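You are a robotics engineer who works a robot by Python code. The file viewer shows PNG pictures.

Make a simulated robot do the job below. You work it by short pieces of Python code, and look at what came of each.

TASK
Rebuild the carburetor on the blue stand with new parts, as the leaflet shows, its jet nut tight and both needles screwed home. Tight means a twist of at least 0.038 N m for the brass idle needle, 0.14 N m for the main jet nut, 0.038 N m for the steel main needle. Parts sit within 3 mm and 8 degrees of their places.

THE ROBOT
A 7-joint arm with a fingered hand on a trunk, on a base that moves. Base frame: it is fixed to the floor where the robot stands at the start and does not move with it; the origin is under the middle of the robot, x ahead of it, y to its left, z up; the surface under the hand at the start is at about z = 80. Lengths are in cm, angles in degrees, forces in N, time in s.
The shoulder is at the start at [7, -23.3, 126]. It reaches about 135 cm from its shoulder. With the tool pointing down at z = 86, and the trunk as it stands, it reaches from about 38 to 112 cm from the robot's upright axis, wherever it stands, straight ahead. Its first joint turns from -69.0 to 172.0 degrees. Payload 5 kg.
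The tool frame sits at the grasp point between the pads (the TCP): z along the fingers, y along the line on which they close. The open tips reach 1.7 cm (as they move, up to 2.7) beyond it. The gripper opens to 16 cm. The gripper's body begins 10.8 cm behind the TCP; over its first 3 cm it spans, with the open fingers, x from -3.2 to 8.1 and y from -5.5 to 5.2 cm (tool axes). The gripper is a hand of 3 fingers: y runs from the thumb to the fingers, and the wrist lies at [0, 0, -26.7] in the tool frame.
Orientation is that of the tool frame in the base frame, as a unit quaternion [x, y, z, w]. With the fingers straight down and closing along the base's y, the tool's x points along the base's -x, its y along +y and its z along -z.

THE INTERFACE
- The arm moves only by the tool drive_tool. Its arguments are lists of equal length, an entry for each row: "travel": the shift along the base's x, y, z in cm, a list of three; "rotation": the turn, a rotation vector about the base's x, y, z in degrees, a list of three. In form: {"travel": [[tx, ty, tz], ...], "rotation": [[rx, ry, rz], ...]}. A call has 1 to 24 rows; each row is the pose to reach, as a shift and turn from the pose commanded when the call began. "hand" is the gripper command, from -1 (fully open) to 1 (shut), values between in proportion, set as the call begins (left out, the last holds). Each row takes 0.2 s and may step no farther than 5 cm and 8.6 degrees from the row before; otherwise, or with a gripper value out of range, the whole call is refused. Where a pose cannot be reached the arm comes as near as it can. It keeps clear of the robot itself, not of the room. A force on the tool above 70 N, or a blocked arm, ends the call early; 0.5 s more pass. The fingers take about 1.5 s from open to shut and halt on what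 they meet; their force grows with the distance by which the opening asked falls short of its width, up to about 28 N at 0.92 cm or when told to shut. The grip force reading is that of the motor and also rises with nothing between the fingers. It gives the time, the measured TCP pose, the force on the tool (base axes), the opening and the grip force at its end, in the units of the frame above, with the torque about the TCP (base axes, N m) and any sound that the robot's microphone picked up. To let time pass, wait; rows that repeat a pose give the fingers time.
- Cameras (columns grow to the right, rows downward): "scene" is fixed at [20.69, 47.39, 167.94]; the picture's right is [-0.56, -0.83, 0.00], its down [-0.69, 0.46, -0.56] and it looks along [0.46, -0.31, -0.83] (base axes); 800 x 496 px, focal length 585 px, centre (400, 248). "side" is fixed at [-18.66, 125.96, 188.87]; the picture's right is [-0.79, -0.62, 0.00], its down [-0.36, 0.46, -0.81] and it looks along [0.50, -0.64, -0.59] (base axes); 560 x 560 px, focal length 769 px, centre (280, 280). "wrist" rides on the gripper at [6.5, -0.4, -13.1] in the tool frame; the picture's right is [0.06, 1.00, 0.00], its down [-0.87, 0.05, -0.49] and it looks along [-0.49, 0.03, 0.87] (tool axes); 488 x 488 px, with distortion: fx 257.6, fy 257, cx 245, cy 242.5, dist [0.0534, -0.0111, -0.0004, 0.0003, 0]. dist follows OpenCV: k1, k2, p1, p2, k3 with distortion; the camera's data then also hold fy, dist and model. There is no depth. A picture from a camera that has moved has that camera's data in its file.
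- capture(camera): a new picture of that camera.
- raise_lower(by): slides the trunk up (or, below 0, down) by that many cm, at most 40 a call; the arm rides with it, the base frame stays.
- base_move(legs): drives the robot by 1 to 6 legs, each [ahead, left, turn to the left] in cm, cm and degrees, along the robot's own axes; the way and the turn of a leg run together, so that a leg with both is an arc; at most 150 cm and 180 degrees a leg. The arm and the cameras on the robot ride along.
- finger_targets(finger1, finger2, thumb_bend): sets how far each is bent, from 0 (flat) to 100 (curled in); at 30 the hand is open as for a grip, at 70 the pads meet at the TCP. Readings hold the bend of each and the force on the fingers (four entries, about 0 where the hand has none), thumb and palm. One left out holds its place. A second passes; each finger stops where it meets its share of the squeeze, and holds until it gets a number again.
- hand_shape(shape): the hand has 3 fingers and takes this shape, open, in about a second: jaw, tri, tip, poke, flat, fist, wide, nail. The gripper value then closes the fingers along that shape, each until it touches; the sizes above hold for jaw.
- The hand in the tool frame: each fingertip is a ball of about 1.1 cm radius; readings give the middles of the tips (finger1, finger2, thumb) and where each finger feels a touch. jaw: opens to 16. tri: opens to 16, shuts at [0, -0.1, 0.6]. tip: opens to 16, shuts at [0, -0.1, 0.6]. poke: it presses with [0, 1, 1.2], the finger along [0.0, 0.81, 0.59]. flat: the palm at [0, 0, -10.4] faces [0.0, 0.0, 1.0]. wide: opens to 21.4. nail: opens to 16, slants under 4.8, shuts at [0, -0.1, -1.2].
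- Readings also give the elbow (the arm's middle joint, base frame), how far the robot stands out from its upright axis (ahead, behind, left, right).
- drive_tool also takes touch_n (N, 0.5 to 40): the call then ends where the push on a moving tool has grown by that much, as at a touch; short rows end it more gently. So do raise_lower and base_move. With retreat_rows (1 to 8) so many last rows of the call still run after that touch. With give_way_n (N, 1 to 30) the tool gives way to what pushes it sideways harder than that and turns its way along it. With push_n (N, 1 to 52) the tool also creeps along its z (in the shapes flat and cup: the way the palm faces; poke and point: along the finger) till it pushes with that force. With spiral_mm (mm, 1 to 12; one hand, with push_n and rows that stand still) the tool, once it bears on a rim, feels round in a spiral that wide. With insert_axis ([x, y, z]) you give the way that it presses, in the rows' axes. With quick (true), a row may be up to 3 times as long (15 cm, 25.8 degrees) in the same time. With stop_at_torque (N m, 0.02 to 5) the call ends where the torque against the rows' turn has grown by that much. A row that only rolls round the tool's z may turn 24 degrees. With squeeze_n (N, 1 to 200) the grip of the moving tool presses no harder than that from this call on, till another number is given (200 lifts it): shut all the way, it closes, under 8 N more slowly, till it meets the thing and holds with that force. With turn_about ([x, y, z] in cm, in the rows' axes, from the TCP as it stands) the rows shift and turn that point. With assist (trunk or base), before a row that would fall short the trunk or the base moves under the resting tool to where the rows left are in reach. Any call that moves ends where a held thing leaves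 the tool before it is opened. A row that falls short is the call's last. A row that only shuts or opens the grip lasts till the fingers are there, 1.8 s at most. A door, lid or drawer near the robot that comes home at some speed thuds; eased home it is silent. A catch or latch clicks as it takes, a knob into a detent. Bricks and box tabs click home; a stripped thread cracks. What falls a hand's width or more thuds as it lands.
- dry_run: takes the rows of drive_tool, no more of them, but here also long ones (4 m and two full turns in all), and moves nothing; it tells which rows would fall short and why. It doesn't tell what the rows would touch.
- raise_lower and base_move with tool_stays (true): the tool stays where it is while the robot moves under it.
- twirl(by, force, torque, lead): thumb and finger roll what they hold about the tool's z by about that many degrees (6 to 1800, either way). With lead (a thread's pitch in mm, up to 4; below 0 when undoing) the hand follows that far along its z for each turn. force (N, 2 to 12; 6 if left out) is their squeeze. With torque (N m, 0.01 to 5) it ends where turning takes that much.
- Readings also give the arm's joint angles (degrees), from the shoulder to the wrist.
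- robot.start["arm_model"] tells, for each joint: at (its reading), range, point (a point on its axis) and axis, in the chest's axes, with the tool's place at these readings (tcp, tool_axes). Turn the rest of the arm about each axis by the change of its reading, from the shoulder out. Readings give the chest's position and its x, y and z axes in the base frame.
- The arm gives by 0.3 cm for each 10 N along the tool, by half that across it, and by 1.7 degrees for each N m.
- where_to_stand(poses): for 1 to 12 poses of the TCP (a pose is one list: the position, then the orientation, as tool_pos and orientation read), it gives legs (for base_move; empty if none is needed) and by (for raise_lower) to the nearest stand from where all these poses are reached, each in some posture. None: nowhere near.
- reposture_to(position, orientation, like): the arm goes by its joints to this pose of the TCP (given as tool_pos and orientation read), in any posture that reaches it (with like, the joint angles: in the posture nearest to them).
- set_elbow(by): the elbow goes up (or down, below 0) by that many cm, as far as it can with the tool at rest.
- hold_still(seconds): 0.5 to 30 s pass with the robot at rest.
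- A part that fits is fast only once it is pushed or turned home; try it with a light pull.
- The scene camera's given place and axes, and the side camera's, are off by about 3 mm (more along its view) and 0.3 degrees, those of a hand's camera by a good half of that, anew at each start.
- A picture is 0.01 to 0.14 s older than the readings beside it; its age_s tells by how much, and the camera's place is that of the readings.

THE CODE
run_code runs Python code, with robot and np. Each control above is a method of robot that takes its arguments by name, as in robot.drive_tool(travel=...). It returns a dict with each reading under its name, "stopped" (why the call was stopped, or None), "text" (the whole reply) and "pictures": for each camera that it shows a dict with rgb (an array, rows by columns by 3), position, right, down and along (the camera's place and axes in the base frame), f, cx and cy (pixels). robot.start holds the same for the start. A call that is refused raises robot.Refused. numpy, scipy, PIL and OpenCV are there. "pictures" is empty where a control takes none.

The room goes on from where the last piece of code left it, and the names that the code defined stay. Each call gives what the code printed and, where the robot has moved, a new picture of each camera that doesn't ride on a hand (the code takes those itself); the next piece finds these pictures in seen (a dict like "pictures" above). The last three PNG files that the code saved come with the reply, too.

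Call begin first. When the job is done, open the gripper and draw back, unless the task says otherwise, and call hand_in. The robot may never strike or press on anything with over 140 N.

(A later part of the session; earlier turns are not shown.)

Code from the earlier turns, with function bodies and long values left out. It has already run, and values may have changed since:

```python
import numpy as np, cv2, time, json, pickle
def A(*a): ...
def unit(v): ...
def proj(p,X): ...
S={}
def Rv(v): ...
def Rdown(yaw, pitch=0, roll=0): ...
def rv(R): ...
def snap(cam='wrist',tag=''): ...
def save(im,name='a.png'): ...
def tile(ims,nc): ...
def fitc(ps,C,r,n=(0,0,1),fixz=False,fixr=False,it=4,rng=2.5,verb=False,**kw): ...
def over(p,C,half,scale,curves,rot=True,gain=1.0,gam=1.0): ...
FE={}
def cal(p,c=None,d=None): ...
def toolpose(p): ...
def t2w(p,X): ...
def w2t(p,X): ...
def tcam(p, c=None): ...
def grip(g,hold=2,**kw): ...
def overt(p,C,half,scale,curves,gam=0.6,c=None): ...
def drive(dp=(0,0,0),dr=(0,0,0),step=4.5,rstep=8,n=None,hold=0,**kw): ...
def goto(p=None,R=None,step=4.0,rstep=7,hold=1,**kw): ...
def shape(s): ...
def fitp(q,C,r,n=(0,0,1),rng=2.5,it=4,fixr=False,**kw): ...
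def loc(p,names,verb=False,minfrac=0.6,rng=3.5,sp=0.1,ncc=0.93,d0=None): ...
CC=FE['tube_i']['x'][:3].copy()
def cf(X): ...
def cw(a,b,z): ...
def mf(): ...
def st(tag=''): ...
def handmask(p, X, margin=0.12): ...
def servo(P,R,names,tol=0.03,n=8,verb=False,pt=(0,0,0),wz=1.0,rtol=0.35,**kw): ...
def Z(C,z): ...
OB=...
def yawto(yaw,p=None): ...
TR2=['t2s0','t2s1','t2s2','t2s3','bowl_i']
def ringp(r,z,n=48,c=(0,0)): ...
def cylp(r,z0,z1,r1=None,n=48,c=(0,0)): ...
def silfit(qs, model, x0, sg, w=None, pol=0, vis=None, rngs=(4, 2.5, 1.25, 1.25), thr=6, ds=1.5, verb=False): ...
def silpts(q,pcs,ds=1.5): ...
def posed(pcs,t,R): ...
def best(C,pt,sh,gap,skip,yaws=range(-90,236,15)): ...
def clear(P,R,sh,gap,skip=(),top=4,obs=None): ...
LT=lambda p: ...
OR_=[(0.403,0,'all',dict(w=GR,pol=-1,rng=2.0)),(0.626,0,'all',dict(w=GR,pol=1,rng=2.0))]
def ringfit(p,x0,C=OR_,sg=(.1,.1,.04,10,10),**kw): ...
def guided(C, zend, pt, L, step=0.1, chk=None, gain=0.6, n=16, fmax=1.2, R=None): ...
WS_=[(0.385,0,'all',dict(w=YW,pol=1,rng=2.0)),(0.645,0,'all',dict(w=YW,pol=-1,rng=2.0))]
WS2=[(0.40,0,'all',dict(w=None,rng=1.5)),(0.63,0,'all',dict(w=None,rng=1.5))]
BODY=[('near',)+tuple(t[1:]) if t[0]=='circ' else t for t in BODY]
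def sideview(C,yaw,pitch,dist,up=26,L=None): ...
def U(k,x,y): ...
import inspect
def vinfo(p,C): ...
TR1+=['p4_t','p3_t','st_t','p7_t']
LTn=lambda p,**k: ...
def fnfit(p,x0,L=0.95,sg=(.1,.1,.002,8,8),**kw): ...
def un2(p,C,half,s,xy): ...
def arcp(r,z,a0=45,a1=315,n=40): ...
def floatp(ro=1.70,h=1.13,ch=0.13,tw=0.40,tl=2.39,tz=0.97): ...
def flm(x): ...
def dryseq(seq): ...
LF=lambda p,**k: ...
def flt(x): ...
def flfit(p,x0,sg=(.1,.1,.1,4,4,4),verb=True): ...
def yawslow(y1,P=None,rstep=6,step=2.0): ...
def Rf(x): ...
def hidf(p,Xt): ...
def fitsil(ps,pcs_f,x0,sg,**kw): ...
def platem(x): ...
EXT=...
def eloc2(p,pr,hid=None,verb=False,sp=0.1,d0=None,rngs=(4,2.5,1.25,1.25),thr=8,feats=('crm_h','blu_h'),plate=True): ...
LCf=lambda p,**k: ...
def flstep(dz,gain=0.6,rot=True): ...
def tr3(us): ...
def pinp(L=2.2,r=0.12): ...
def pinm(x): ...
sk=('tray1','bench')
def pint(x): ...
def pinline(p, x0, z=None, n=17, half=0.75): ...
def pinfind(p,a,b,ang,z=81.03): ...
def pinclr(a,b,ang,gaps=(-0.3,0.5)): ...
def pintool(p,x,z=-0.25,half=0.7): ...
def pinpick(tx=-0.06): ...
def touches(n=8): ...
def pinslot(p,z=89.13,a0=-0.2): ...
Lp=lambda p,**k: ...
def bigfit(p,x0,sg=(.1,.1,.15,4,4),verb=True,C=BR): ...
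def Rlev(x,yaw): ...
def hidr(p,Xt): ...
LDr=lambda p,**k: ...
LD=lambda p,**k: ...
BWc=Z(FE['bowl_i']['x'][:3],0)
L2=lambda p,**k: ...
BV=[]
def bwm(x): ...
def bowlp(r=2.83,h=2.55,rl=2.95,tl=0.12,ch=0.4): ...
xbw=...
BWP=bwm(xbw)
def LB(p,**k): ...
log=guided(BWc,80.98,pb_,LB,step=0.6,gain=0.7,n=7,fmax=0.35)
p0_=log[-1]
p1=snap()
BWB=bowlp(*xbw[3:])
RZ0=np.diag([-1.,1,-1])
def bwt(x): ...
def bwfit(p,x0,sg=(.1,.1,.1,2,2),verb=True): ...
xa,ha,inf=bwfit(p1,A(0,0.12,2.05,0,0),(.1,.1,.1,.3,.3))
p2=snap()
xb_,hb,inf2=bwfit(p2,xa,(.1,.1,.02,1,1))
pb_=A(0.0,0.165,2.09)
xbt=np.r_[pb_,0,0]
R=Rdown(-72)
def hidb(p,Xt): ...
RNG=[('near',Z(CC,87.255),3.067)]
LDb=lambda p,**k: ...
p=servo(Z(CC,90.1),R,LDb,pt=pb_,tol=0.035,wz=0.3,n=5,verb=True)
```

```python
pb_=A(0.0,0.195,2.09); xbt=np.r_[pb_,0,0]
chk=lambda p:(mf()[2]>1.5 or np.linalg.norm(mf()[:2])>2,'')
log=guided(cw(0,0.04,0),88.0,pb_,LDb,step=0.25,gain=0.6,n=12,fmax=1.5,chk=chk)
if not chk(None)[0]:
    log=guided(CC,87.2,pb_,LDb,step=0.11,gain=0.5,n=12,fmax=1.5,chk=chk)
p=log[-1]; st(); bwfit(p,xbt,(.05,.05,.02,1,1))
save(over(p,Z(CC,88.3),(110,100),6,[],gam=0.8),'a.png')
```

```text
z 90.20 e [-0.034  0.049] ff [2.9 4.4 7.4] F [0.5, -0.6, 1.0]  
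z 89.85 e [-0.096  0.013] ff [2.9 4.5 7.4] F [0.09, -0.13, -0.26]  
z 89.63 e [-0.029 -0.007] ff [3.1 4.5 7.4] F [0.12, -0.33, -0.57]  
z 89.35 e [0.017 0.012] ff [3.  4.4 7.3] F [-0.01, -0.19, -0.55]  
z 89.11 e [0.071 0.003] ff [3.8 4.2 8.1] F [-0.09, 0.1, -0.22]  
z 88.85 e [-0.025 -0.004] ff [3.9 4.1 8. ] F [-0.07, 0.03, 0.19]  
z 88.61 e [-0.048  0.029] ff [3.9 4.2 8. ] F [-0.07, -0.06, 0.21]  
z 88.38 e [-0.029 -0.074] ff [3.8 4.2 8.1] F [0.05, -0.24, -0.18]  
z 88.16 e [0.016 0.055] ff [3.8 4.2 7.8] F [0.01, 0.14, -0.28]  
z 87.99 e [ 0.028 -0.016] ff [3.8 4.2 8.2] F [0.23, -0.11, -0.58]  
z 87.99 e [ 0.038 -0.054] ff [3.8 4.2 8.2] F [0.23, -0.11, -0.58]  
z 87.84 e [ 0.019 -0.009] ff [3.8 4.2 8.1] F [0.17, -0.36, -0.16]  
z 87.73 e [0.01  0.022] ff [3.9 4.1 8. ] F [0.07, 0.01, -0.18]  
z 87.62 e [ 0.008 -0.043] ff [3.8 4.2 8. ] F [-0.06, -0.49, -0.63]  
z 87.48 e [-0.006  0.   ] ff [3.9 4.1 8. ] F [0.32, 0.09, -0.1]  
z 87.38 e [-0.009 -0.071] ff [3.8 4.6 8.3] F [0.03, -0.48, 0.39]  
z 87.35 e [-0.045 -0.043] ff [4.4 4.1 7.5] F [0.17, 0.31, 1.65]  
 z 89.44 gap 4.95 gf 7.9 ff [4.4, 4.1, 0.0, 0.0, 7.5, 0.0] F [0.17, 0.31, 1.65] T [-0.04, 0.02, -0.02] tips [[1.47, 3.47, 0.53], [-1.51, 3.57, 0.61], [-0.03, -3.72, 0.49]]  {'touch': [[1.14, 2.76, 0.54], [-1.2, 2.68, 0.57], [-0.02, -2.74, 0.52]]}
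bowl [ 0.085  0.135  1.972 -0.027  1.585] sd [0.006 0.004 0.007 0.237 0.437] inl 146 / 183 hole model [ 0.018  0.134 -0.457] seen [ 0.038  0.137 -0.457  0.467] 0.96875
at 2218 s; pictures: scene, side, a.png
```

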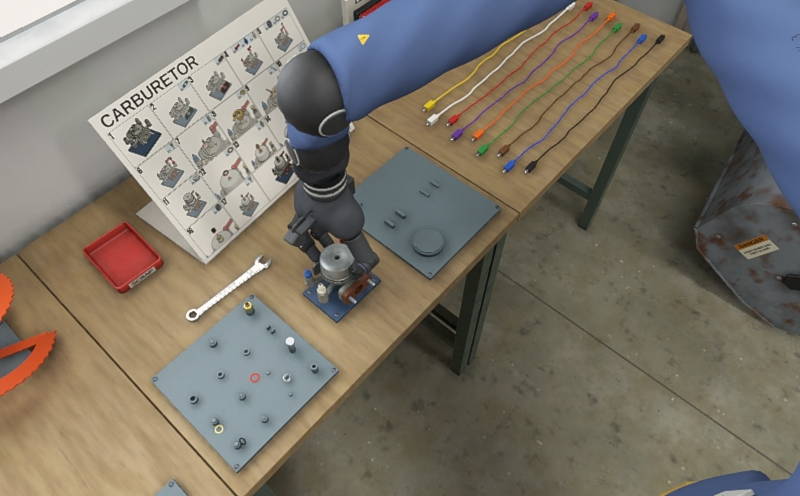

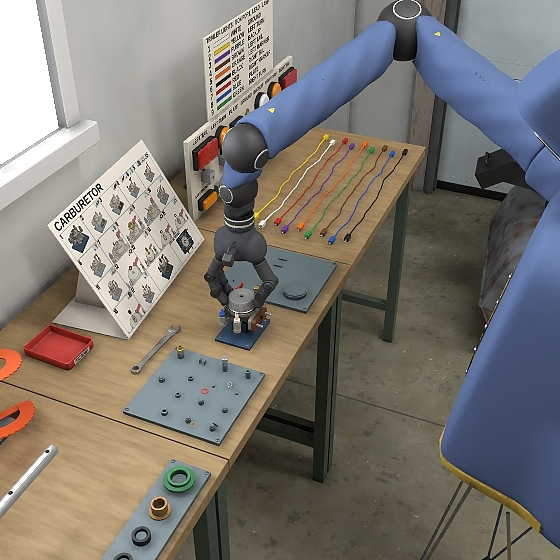

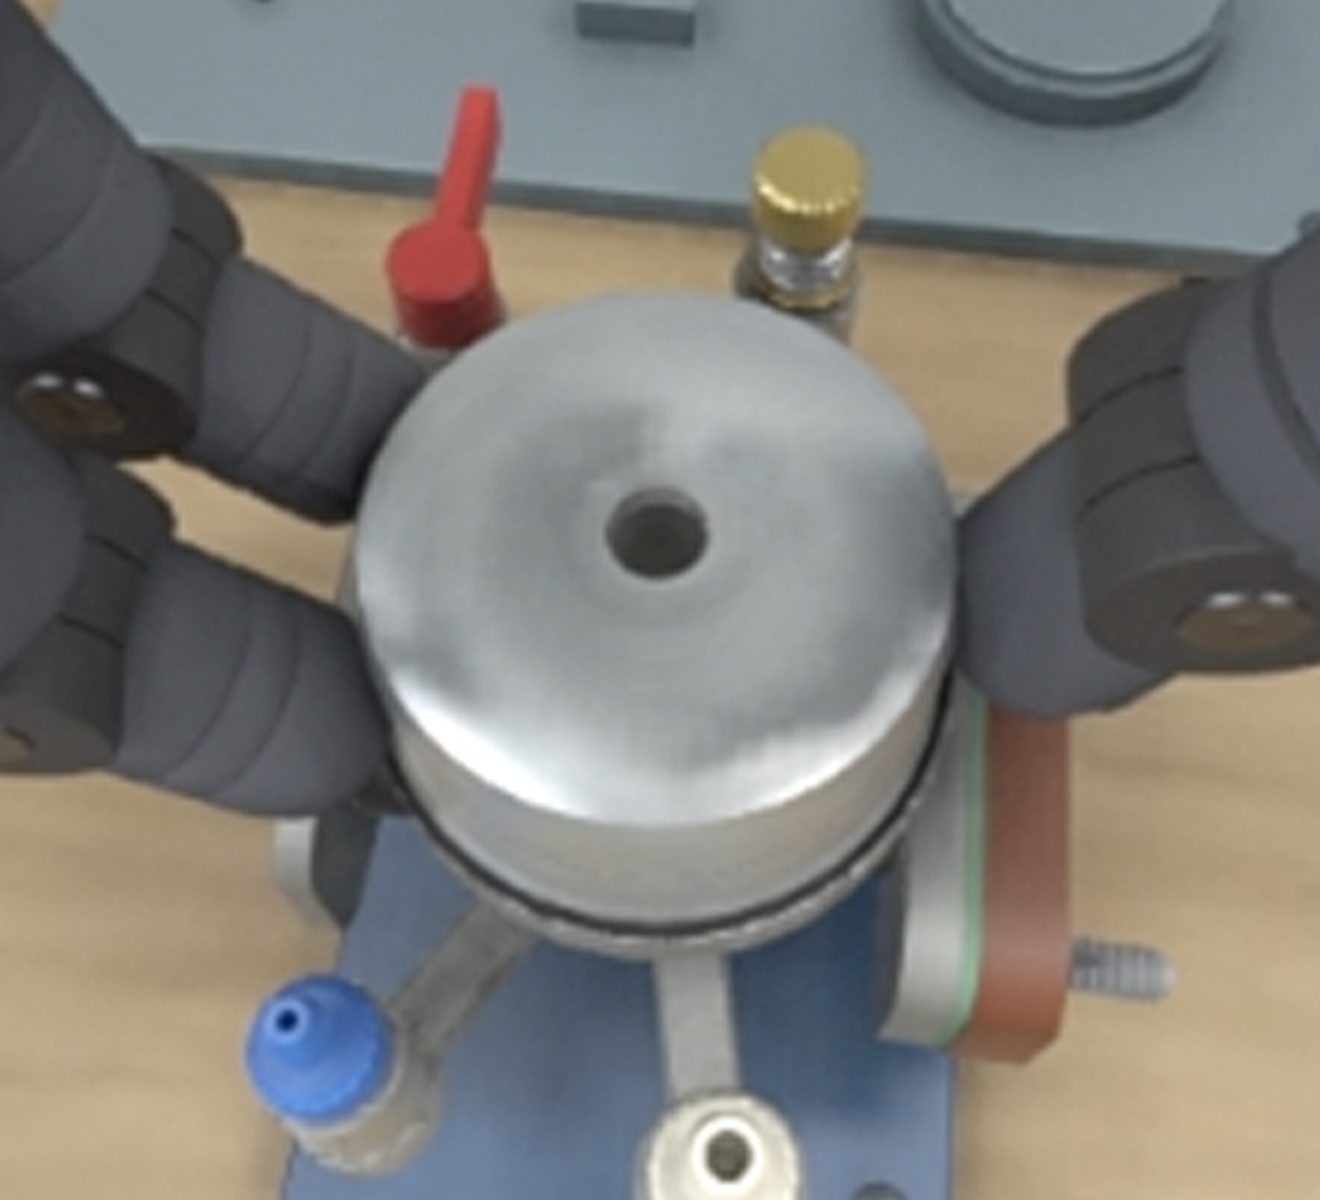

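```python
def holew(p,z=89.76):
    y,g=fitp(cal(p),Z(CC,z),0.455,pol=1,rng=2.5); return cf(y[:3]).round(3),round(y[3],3),g
print(holew(p))
drive((0,0,0.09),hold=2); print(mf())
for i in range(6):
    p=snap(); LDb(p); x,y,inf=bwfit(p,xbt,(.05,.05,.02,1,1),verb=False)
    y,g=fitp(tcam(p),A(0,0.15,-0.34),0.455,pol=1,rng=2); Xh=t2w(p,y[:3]); e=(Z(CC,0)-Xh)*A(1,1,0); print(y,cf(Xh).round(3),mf())
    if np.linalg.norm(e)<0.025: break
    drive(e*0.7,hold=2)
for i in range(5):
    drive((0,0,-0.04),hold=2); print(mf())
    if mf()[2]>1.2: break
p=snap(); LDb(p); print(holew(p))
```

```text
(array([ 0.008, -0.006, 89.76 ]), np.float64(0.473), np.float64(0.96875))
[0.01, -0.07, -0.26]
[-0.018  0.111 -0.34   0.469] [-0.079 -0.027 89.808] [0.01, -0.07, -0.26]
[-0.018  0.11  -0.34   0.469] [-0.082 -0.023 89.813] [0.63, 0.12, 0.09]
[-0.019  0.111 -0.34   0.47 ] [-0.011  0.006 89.815] [-0.38, -0.1, -0.07]
[-0.56, -0.37, 0.42]
[-0.34, 0.09, 0.27]
[0.37, 0.1, 2.53]
(array([ 0.008, -0.034, 89.76 ]), np.float64(0.472), np.float64(1.0))
at 2223 s; pictures: scene, side
```

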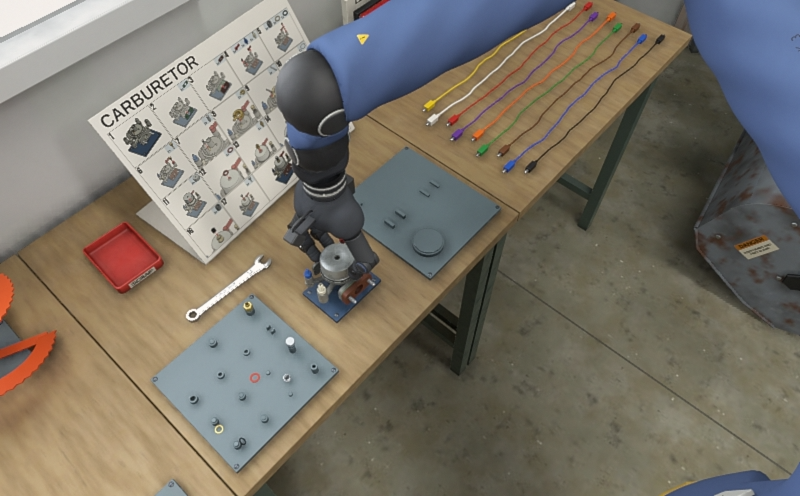

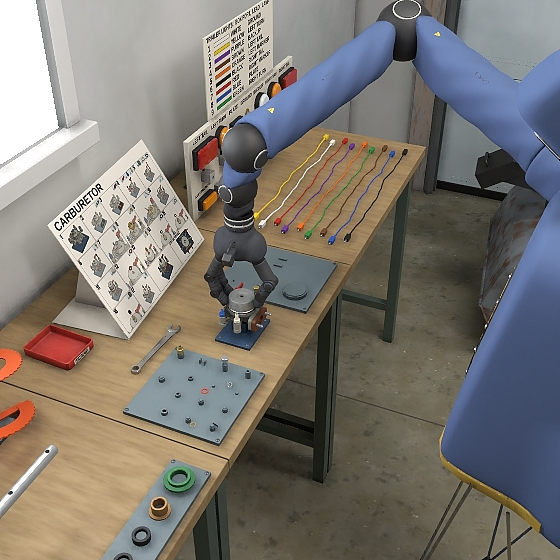

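```python
grip(6.2,hold=3); st(); p1=snap(); drive((0,0,1.5),step=0.4); drive((0,0,4),step=1.5); grip(9)
OB['bowlC']=('cyl',Z(CC,0),2.85,90.0,87.3)
BWW=posed(BWB,Z(CC,87.33),np.eye(3))
def hidw(p,Xt):
    q=cal(p); X=t2w(p,Xt); uv=proj(q,X); H=cv2.convexHull(proj(q,BWW[0]).astype(np.float32))
    ins=np.array([cv2.pointPolygonTest(H,(float(u[0]),float(u[1])),True)>-1.5 for u in uv])
    v=unit(Z(q['position']-CC,0)); return ins&(((X-Z(CC,0))@v<2.0)|(np.linalg.norm((X-Z(CC,0))[:,:2],axis=1)<3.2))
LE=lambda p,**k: eloc2(p,BODY[:-1]+RNG+EXT,plate=False,hid=hidw,**k)
LE(p1,verb=True); print(holew(p1))
DV5=[]
for yaw,pitch,d in((-70,38,15),(15,38,15.5),(105,38,15),(195,30,16.5),(-30,0,16)):
    p=sideview(Z(CC,89),yaw,pitch,d,up=20,L=LE)
    if p is not None: DV5.append(p); LE(p,verb=True)
xh=fitc(DV5+[p1],Z(CC,89.76),0.455,pol=1,verb=True); print(cf(xh[:3]))
def bwm2(x): return posed(BWB,x[:3],Rv([x[3],x[4],0]))
x,inf=silfit([cal(q) for q in DV5],bwm2,np.r_[Z(CC,87.33),0,0],[.05,.05,.1,2,2],w=None,rngs=(1.5,1.25,1.25),verb=True); print(cf(x[:3]))
save(tile([over(p,Z(CC,88.6),(72,64),5.3,[],gam=0.8) for p in DV5[:4]],2),'a.png')
```

```text
z 89.39 gap 6.16 gf 0.0 ff [0.0, 0.0, 0.1, 0.0, 0.0, 0.1] F [0.14, 0.09, 0.58] T [0.01, 0.01, 0.01] tips [[1.51, 4.11, 0.65], [-1.51, 4.07, 0.55], [-0.03, -4.28, 0.42]]  
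eloc [ 0.019 -0.016 -0.004  0.037  0.027  0.07 ] sd [0.013 0.012 0.012] n 132 inl 79 med 0.27 [np.float64(0.09), np.float64(0.1)]
(array([ 0.009, -0.025, 89.76 ]), np.float64(0.471), np.float64(1.0))
TCP [ 0.413 -2.102 92.895] [(2.37, 'bowlC', 0)]
eloc [-0.004 -0.082  0.039  0.072  0.028  0.046] sd [0.01  0.007 0.012] n 108 inl 74 med 0.25 [np.float64(0.08), np.float64(0.07)]
TCP [ 1.762  0.22  93.234] [(2.43, 'crmN', 0)]
eloc [-0.     0.044  0.15  -0.075  0.114  0.026] sd [0.011 0.015 0.01 ] n 156 inl 99 med 0.32 [np.float64(0.1), np.float64(0.22)]
TCP [-0.228  2.13  92.895] [(2.37, 'bowlC', 0)]
eloc [ 0.039  0.026 -0.029 -0.006  0.017  0.009] sd [0.013 0.009 0.017] n 98 inl 55 med 0.33 [np.float64(0.26), np.float64(0.17)]
TCP [-1.699 -0.21  93.72 ] [(2.06, 'idlN', 0)]
eloc [ 0.039  0.038  0.041 -0.041  0.104  0.016] sd [0.013 0.014 0.011] n 174 inl 122 med 0.25 [np.float64(0.16), np.float64(0.15)]
TCP [ 2.929 -2.605 91.744] [(1.16, 'idlN', 2)]
too close
[68.708 27.485 89.818  0.462] n 160 med 0.129
[-0.     0.004 89.818]
silfit [68.695 27.48  87.363 -0.156  0.728] 
  sd [0.002 0.002 0.001 0.069 0.077] n 876 inl 518 med 0.30
[-0.014  0.001 87.363]
at 2261 s; pictures: scene, side, a.png
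```

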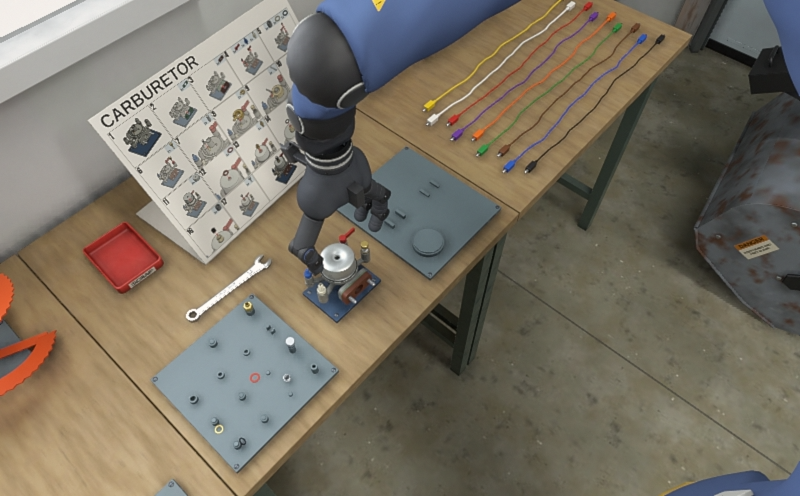

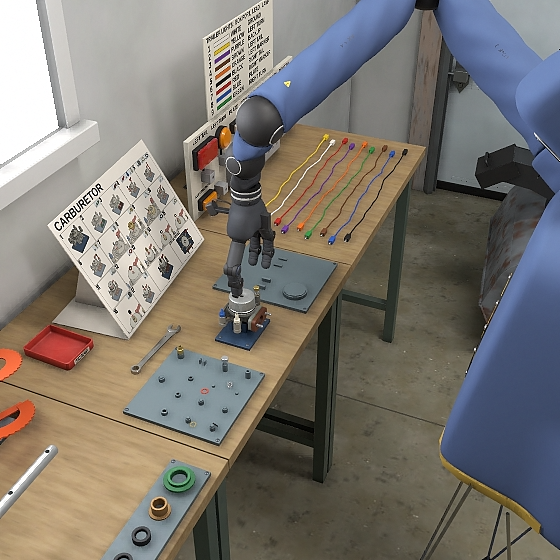

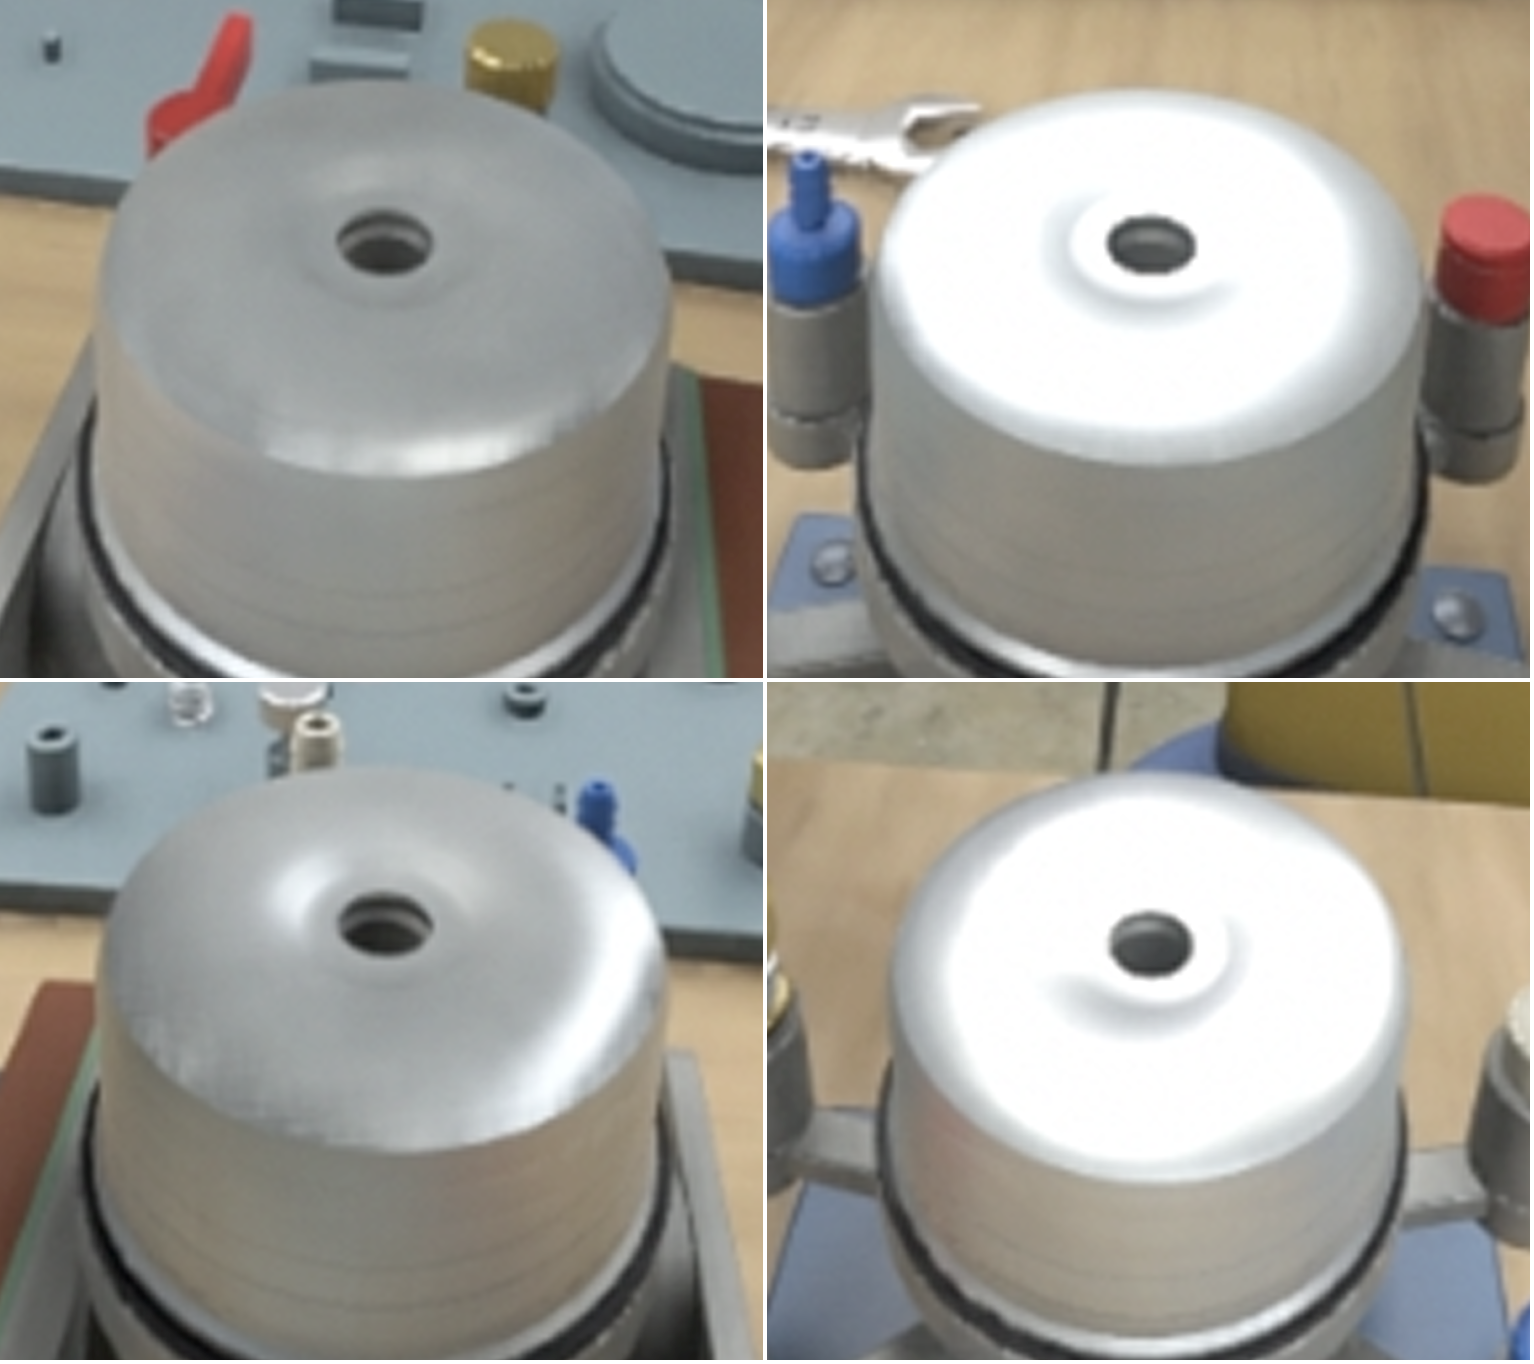

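```python
FE['bw_h']=dict(x=xh,kw=dict(pol=1))
OB['p4']=('cyl',cw(-2.55,18.98,0),0.3,81.28); OB['p7']=('cyl',cw(-7.75,18.98,0),0.3,81.28)
RW=Z(FE['red_o']['x'][:3],0); pw_=A(0.785,0,-0.11)
print(best(Z(RW,80.9),pw_,'nail',1.4,sk,yaws=range(-70,261,10)))
print(best(Z(RW,80.9),pw_,'nail',(1.0,-0.6,1.0),sk,yaws=range(-70,261,10)))
print(WS_,WS2,OR_); print(FE['red_o'],FE['red_i'])
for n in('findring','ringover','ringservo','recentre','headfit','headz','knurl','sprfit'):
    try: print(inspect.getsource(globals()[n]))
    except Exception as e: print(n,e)
```

```text
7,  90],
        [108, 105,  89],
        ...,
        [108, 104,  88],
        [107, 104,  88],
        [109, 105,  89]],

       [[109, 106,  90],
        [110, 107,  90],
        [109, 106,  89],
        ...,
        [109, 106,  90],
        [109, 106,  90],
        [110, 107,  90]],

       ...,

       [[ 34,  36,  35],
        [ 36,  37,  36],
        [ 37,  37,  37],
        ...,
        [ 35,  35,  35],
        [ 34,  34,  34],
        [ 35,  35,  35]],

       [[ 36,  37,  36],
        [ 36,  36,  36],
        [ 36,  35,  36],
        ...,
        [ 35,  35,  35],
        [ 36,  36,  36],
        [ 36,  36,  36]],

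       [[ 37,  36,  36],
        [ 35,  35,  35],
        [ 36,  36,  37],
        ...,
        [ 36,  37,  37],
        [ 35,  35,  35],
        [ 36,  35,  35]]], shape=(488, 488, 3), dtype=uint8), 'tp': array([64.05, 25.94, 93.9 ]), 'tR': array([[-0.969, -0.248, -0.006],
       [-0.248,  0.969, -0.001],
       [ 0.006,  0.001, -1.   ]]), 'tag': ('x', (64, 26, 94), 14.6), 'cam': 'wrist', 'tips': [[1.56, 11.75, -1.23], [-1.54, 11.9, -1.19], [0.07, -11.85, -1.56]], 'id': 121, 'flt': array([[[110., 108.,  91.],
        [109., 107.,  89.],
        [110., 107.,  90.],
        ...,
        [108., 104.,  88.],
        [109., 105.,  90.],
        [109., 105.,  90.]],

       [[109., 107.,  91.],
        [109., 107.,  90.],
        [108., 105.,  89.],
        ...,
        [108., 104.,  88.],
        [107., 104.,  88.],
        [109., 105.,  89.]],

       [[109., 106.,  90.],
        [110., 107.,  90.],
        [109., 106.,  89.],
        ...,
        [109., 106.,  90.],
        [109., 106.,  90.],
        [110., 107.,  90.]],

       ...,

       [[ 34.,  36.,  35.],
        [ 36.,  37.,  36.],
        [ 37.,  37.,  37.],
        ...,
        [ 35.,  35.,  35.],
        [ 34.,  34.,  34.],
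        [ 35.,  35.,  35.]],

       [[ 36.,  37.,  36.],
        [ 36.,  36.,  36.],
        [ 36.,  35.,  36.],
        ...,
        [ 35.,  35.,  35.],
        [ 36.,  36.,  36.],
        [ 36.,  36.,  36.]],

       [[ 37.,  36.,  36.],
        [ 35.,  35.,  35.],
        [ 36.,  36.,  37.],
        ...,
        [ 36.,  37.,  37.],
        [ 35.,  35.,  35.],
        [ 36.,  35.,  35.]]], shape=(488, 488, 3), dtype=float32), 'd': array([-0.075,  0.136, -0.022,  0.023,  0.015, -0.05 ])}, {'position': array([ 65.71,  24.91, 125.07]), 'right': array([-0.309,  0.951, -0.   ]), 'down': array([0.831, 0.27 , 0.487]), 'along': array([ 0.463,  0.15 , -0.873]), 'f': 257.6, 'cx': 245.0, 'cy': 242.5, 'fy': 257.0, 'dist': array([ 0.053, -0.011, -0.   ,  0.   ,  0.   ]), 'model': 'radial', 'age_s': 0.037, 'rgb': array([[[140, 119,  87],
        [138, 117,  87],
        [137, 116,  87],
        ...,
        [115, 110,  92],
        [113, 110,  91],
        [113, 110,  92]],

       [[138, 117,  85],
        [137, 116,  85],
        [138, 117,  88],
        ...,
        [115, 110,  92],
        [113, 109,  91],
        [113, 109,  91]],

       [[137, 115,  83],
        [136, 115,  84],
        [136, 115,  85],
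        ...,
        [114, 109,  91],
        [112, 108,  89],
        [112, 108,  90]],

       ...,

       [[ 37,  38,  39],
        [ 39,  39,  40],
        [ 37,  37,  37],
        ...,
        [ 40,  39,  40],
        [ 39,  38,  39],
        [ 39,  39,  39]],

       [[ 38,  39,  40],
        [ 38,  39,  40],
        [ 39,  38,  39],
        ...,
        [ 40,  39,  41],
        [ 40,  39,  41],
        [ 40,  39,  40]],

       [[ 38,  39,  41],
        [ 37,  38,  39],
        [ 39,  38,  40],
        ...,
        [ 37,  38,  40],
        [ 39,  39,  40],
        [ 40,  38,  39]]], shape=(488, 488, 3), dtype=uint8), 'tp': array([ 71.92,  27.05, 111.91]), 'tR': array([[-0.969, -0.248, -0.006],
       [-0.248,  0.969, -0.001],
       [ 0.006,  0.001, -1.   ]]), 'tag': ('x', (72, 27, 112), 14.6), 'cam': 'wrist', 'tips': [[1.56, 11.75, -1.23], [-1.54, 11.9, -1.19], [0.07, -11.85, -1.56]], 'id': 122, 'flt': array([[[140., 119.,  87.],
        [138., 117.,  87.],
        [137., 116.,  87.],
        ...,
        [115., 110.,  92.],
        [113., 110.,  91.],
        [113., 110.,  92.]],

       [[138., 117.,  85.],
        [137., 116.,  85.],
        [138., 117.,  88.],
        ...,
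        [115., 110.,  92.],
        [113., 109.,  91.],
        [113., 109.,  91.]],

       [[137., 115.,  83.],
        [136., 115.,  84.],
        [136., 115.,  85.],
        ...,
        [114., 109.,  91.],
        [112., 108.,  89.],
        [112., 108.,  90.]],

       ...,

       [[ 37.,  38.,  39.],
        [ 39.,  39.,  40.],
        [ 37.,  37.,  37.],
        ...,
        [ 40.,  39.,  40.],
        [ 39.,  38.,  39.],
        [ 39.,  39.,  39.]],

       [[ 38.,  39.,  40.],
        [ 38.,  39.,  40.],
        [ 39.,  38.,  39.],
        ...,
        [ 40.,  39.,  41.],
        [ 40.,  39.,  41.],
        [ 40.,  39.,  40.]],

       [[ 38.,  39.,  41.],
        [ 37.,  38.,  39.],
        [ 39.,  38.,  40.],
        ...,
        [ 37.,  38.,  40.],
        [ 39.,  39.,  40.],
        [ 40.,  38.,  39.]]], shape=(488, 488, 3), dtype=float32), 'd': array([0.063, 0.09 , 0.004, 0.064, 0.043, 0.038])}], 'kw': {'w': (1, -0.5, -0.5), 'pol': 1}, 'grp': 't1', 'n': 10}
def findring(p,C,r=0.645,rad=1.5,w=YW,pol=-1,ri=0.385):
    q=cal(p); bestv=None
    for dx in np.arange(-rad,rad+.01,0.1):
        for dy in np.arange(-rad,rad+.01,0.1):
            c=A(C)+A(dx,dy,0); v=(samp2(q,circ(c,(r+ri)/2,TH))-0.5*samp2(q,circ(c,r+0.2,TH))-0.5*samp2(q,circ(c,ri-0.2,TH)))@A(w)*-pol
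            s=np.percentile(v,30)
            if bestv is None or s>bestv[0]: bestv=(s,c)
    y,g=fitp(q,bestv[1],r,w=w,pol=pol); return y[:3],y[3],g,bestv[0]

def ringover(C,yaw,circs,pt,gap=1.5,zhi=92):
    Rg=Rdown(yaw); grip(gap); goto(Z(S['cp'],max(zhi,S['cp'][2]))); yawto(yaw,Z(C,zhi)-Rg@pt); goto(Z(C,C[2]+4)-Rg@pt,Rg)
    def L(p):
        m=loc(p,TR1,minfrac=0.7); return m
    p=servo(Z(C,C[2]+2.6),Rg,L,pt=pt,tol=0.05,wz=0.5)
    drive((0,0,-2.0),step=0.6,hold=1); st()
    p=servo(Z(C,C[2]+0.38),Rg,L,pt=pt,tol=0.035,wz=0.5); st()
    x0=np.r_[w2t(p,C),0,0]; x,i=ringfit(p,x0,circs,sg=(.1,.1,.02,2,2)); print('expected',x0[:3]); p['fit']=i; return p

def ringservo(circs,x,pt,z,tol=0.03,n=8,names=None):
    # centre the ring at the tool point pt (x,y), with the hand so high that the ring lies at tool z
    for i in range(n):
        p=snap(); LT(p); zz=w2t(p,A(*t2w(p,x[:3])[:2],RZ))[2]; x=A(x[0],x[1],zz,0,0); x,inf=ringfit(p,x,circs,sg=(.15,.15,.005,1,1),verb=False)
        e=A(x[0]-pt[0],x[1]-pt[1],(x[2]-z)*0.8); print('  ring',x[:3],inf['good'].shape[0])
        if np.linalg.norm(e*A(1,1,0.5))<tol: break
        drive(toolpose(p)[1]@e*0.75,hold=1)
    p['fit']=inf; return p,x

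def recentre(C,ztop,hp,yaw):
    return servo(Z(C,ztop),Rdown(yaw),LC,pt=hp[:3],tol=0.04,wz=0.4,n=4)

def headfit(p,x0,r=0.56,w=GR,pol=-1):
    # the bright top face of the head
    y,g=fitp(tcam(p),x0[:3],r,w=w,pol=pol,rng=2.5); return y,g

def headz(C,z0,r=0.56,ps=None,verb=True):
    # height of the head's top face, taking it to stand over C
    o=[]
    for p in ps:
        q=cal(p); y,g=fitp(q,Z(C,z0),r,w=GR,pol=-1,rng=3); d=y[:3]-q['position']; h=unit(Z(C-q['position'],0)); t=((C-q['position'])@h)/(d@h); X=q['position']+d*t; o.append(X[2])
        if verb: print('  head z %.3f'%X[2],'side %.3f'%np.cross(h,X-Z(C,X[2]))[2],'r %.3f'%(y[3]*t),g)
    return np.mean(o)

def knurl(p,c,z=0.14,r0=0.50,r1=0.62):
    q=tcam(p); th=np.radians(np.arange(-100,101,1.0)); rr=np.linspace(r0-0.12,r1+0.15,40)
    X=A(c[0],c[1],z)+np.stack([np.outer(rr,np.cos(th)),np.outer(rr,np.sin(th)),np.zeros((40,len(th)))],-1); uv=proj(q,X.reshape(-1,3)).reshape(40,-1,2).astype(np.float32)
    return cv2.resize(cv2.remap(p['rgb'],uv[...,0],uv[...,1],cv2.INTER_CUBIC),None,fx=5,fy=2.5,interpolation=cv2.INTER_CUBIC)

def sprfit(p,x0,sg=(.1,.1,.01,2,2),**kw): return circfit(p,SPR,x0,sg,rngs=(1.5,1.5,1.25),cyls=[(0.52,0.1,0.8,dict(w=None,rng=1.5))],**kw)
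at 2261 s; pictures: none, as the robot has not moved
```

```python
print(best(Z(RW,80.9),pw_,'nail',1.4,sk,yaws=range(-70,261,10)))
print(best(Z(RW,80.9),pw_,'nail',(1.0,-0.6,1.0),sk,yaws=range(-70,261,10)))
print(WS_,WS2,OR_,sep='\n'); print(FE['red_o']['x'],FE['red_i']['x'])
```

```text
-70:0.03fnH -60:-0.18p4 -50:-0.33p4 -40:-0.36p4 -30:-0.36p4 -20:-0.31p4 -10:-0.14p4 0:-0.39p3 10:-0.69p3 20:-0.69p3 30:-0.60p3 40:-0.20p3 50:-0.27p3 60:-0.71p3 70:-0.96p3 80:-0.97p3 90:-0.91p3 100:-0.53p3 110:-0.05p3 120:-0.13p4 130:-0.29p4 140:-0.34p4 150:-0.34p4 160:-0.28p4 170:-0.20sp2 180:-0.61p3 190:-0.85p3 200:-0.86p3 210:-0.71p3 220:-0.30p3 230:-0.16p4 240:0.07p4 250:0.21fnH 260:0.28fnH
-70:-0.02p4 -60:-0.22p4 -50:-0.34p4 -40:-0.36p4 -30:-0.36p4 -20:-0.28p4 -10:-0.10p4 0:-0.37p3 10:-0.65p3 20:-0.68p3 30:-0.53p3 40:-0.18p3 50:-0.11p3 60:-0.41p3 70:-0.62p3 80:-0.70p3 90:-0.77p3 100:-0.63p3 110:-0.47p3 120:-0.24p3 130:-0.28p4 140:-0.33p4 150:-0.31p4 160:-0.21p4 170:-0.18p3 180:-0.55p3 190:-0.76p3 200:-0.76p3 210:-0.65p3 220:-0.26p3 230:-0.33p4 240:-0.34p4 250:-0.31p4 260:-0.13p4
[(0.385, 0, 'all', {'w': (0.5, 0.3, -0.8), 'pol': 1, 'rng': 2.0}), (0.645, 0, 'all', {'w': (0.5, 0.3, -0.8), 'pol': -1, 'rng': 2.0})]
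[(0.4, 0, 'all', {'w': None, 'rng': 1.5}), (0.63, 0, 'all', {'w': None, 'rng': 1.5})]
[(0.403, 0, 'all', {'w': (0.3333333333333333, 0.3333333333333333, 0.3333333333333333), 'pol': -1, 'rng': 2.0}), (0.626, 0, 'all', {'w': (0.3333333333333333, 0.3333333333333333, 0.3333333333333333), 'pol': 1, 'rng': 2.0})]
[61.941 47.284 80.956  0.79 ] [61.942 47.283 80.959  0.451]
at 2261 s; pictures: none, as the robot has not moved
```

```python
for y in list(range(-96,-67,4))+list(range(244,270,4)):
    R=Rdown(y); P=Z(RW,80.9)-R@pw_
    print(y,clear(P,R,'nail',1.4,skip=sk,top=2),clear(P,R,'nail',(1.0,-0.6,1.0),skip=sk,top=2))
yawto(100,Z(RW,93))
print(dryseq([(Z(RW,93),180),(Z(RW,93),262),(Z(RW,81),262)])[:200])
print(dryseq([(Z(RW,93),0),(Z(RW,93),-80),(Z(RW,81),-80)])[:200])
print(dryseq([(Z(RW,93),0),(Z(RW,93),-88),(Z(RW,81),-88)])[:200])
```

```text
-96 [(0.36, 'fnH', 0), (0.8, 'p4', 2)] [(-0.02, 'p4', 1), (0.4, 'fnH', 0)]
-92 [(0.49, 'fnH', 0), (0.68, 'p4', 2)] [(0.09, 'p4', 1), (0.53, 'fnH', 0)]
-88 [(0.5, 'fnH', 1), (0.57, 'p4', 2)] [(0.21, 'p4', 1), (0.7, 'fnH', 0)]
-84 [(0.35, 'fnH', 1), (0.45, 'p4', 2)] [(0.34, 'p4', 1), (0.65, 'fnH', 1)]
-80 [(0.25, 'fnH', 1), (0.34, 'p4', 2)] [(0.23, 'p4', 2), (0.5, 'fnH', 1)]
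-76 [(0.13, 'fnH', 1), (0.22, 'p4', 2)] [(0.13, 'p4', 2), (0.39, 'fnH', 1)]
-72 [(0.06, 'fnH', 1), (0.11, 'p4', 2)] [(0.03, 'p4', 2), (0.31, 'fnH', 1)]
-68 [(0.0, 'fnH', 1), (0.01, 'p4', 2)] [(-0.06, 'p4', 2), (0.27, 'fnH', 1)]
244 [(0.18, 'p4', 1), (0.23, 'fnH', 0)] [(-0.34, 'p4', 1), (0.27, 'fnH', 0)]
248 [(0.21, 'fnH', 0), (0.3, 'p4', 1)] [(-0.32, 'p4', 1), (0.25, 'fnH', 0)]
252 [(0.21, 'fnH', 0), (0.42, 'p4', 1)] [(-0.28, 'p4', 1), (0.25, 'fnH', 0)]
256 [(0.24, 'fnH', 0), (0.55, 'p4', 1)] [(-0.21, 'p4', 1), (0.26, 'fnH', 0)]
260 [(0.28, 'fnH', 0), (0.69, 'p4', 1)] [(-0.13, 'p4', 1), (0.31, 'fnH', 0)]
264 [(0.36, 'fnH', 0), (0.8, 'p4', 2)] [(-0.02, 'p4', 1), (0.4, 'fnH', 0)]
268 [(0.49, 'fnH', 0), (0.68, 'p4', 2)] [(0.09, 'p4', 1), (0.53, 'fnH', 0)]
every row is in reach
fingertips at the last pose, as now bent (base frame): [[67.8, 47.9, 80.3], [67.4, 44.9, 80.3], [56.5, 48.0, 80.4]]
would fall short: row 2, 3 (row 2: joint 5, 7 at its end (1 is at the shoulder); short by 0.0 cm and 4.0 degrees; another posture of the arm reaches the last pose; with assist the robot looks for a pl
would fall short: row 2, 3 (row 2: joint 5, 7 at its end (1 is at the shoulder); short by 0.0 cm and 12.0 degrees; another posture of the arm reaches the last pose; with assist the robot looks for a p
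at 2264 s; pictures: scene, side
```

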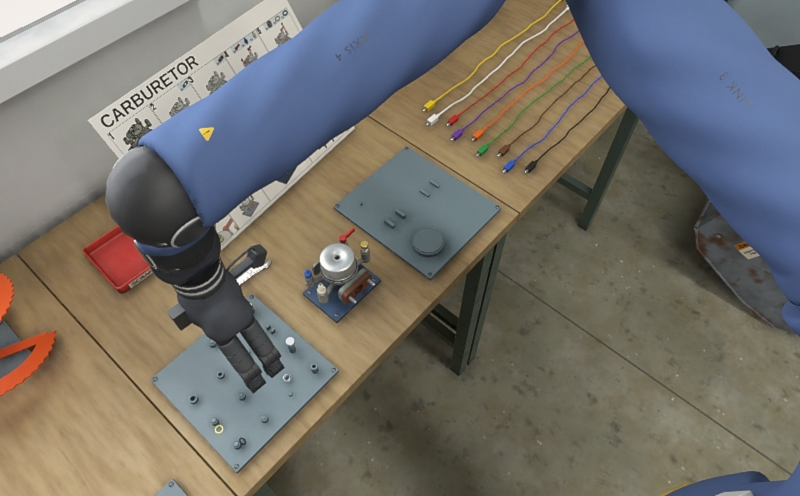

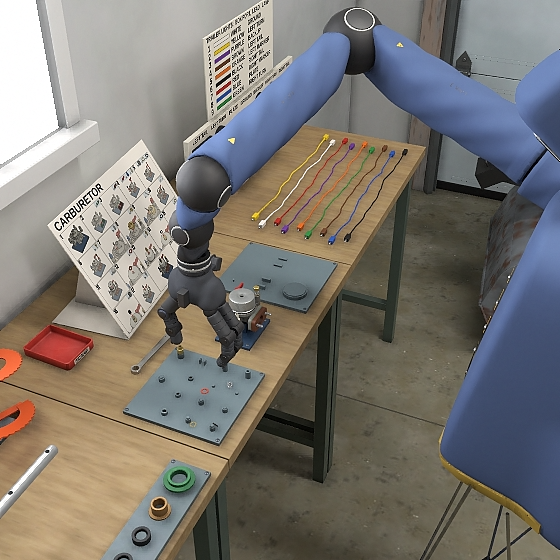

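```python
ok=[y for y in(266,270,274,278) if dryseq([(Z(RW,93),180),(Z(RW,93),y),(Z(RW,81),y)]).startswith('every')]; print(ok)
yW=min(272,max(ok)-4) if ok else 262; print(yW); R=Rdown(yW)
shape('nail'); grip(1.45)
yawslow(yW,Z(RW,90)-R@pw_,rstep=7,step=3); goto(Z(RW,84)-R@pw_,R,step=2); print(S['r']['joint angles'])
p=servo(Z(RW,83),R,LT,pt=pw_,tol=0.05,wz=0.3,n=3); loc(p,TR1,minfrac=0.6,verb=True)
log=guided(RW,81.15,pw_,LT,step=0.5,gain=0.7,n=7,fmax=0.35); p=log[-1]; st()
RC=[(0.451,0,'all',dict(w=(1,-0.5,-0.5),pol=1,rng=2.0)),(0.79,0,'all',dict(w=(1,-0.5,-0.5),pol=-1,rng=2.0))]
x,inf=ringfit(p,np.r_[w2t(p,Z(RW,80.96)),0,0],RC,sg=(.1,.1,.02,2,2))
save(overt(p,A(0.78,0,0),(100,70),6.5,[inf['good']],gam=0.6),'a.png')
```

```text
[266, 270, 274, 278]
272
[123.2, -11.1, -130.7, 101.9, -38.2, 23.5, -160.6]
servo end [-0.001 -0.009 -0.021] [ 0.27  -0.053 -0.04 ] it 3 n 5
loc [ 0.085 -0.145 -0.138 -0.035 -0.02   0.037] sd [0.015 0.011 0.008] t1s3:0.12 red_i:0.15 red_o:0.10 w2_o:0.13 p4_t:0.17 p3_t:0.15
z 83.02 e [-0.001 -0.009] ff [0.1 0.  0. ] F [0.0, 0.2, 0.3]  
z 82.46 e [-0.01  -0.018] ff [0.1 0.1 0. ] F [-0.16, -0.11, -0.35]  
z 82.04 e [ 0.008 -0.055] ff [0.  0.1 0. ] F [-0.06, 0.14, -0.24]  
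z 81.52 e [ 0.015 -0.051] ff [0.  0.1 0. ] F [-0.17, 0.36, -0.07]  
z 81.13 e [0.026 0.048] ff [0. 0. 0.] F [-0.25, -0.21, 0.38]  
 z 81.13 gap 1.49 gf 0.0 ff [0.0, 0.0, 0.0, 0.0, 0.0, 0.0] F [-0.25, -0.21, 0.38] T [-0.01, 0.0, 0.0] tips [[1.51, 1.77, -1.14], [-1.49, 1.79, -1.18], [-0.03, -2.03, -1.34]]  
circfit [ 0.833  0.027  0.069 -1.106 -0.492] sd [0.008 0.003 0.019 0.924 0.63 ] n 74 inl 74
at 2281 s; pictures: scene, side, a.png
```

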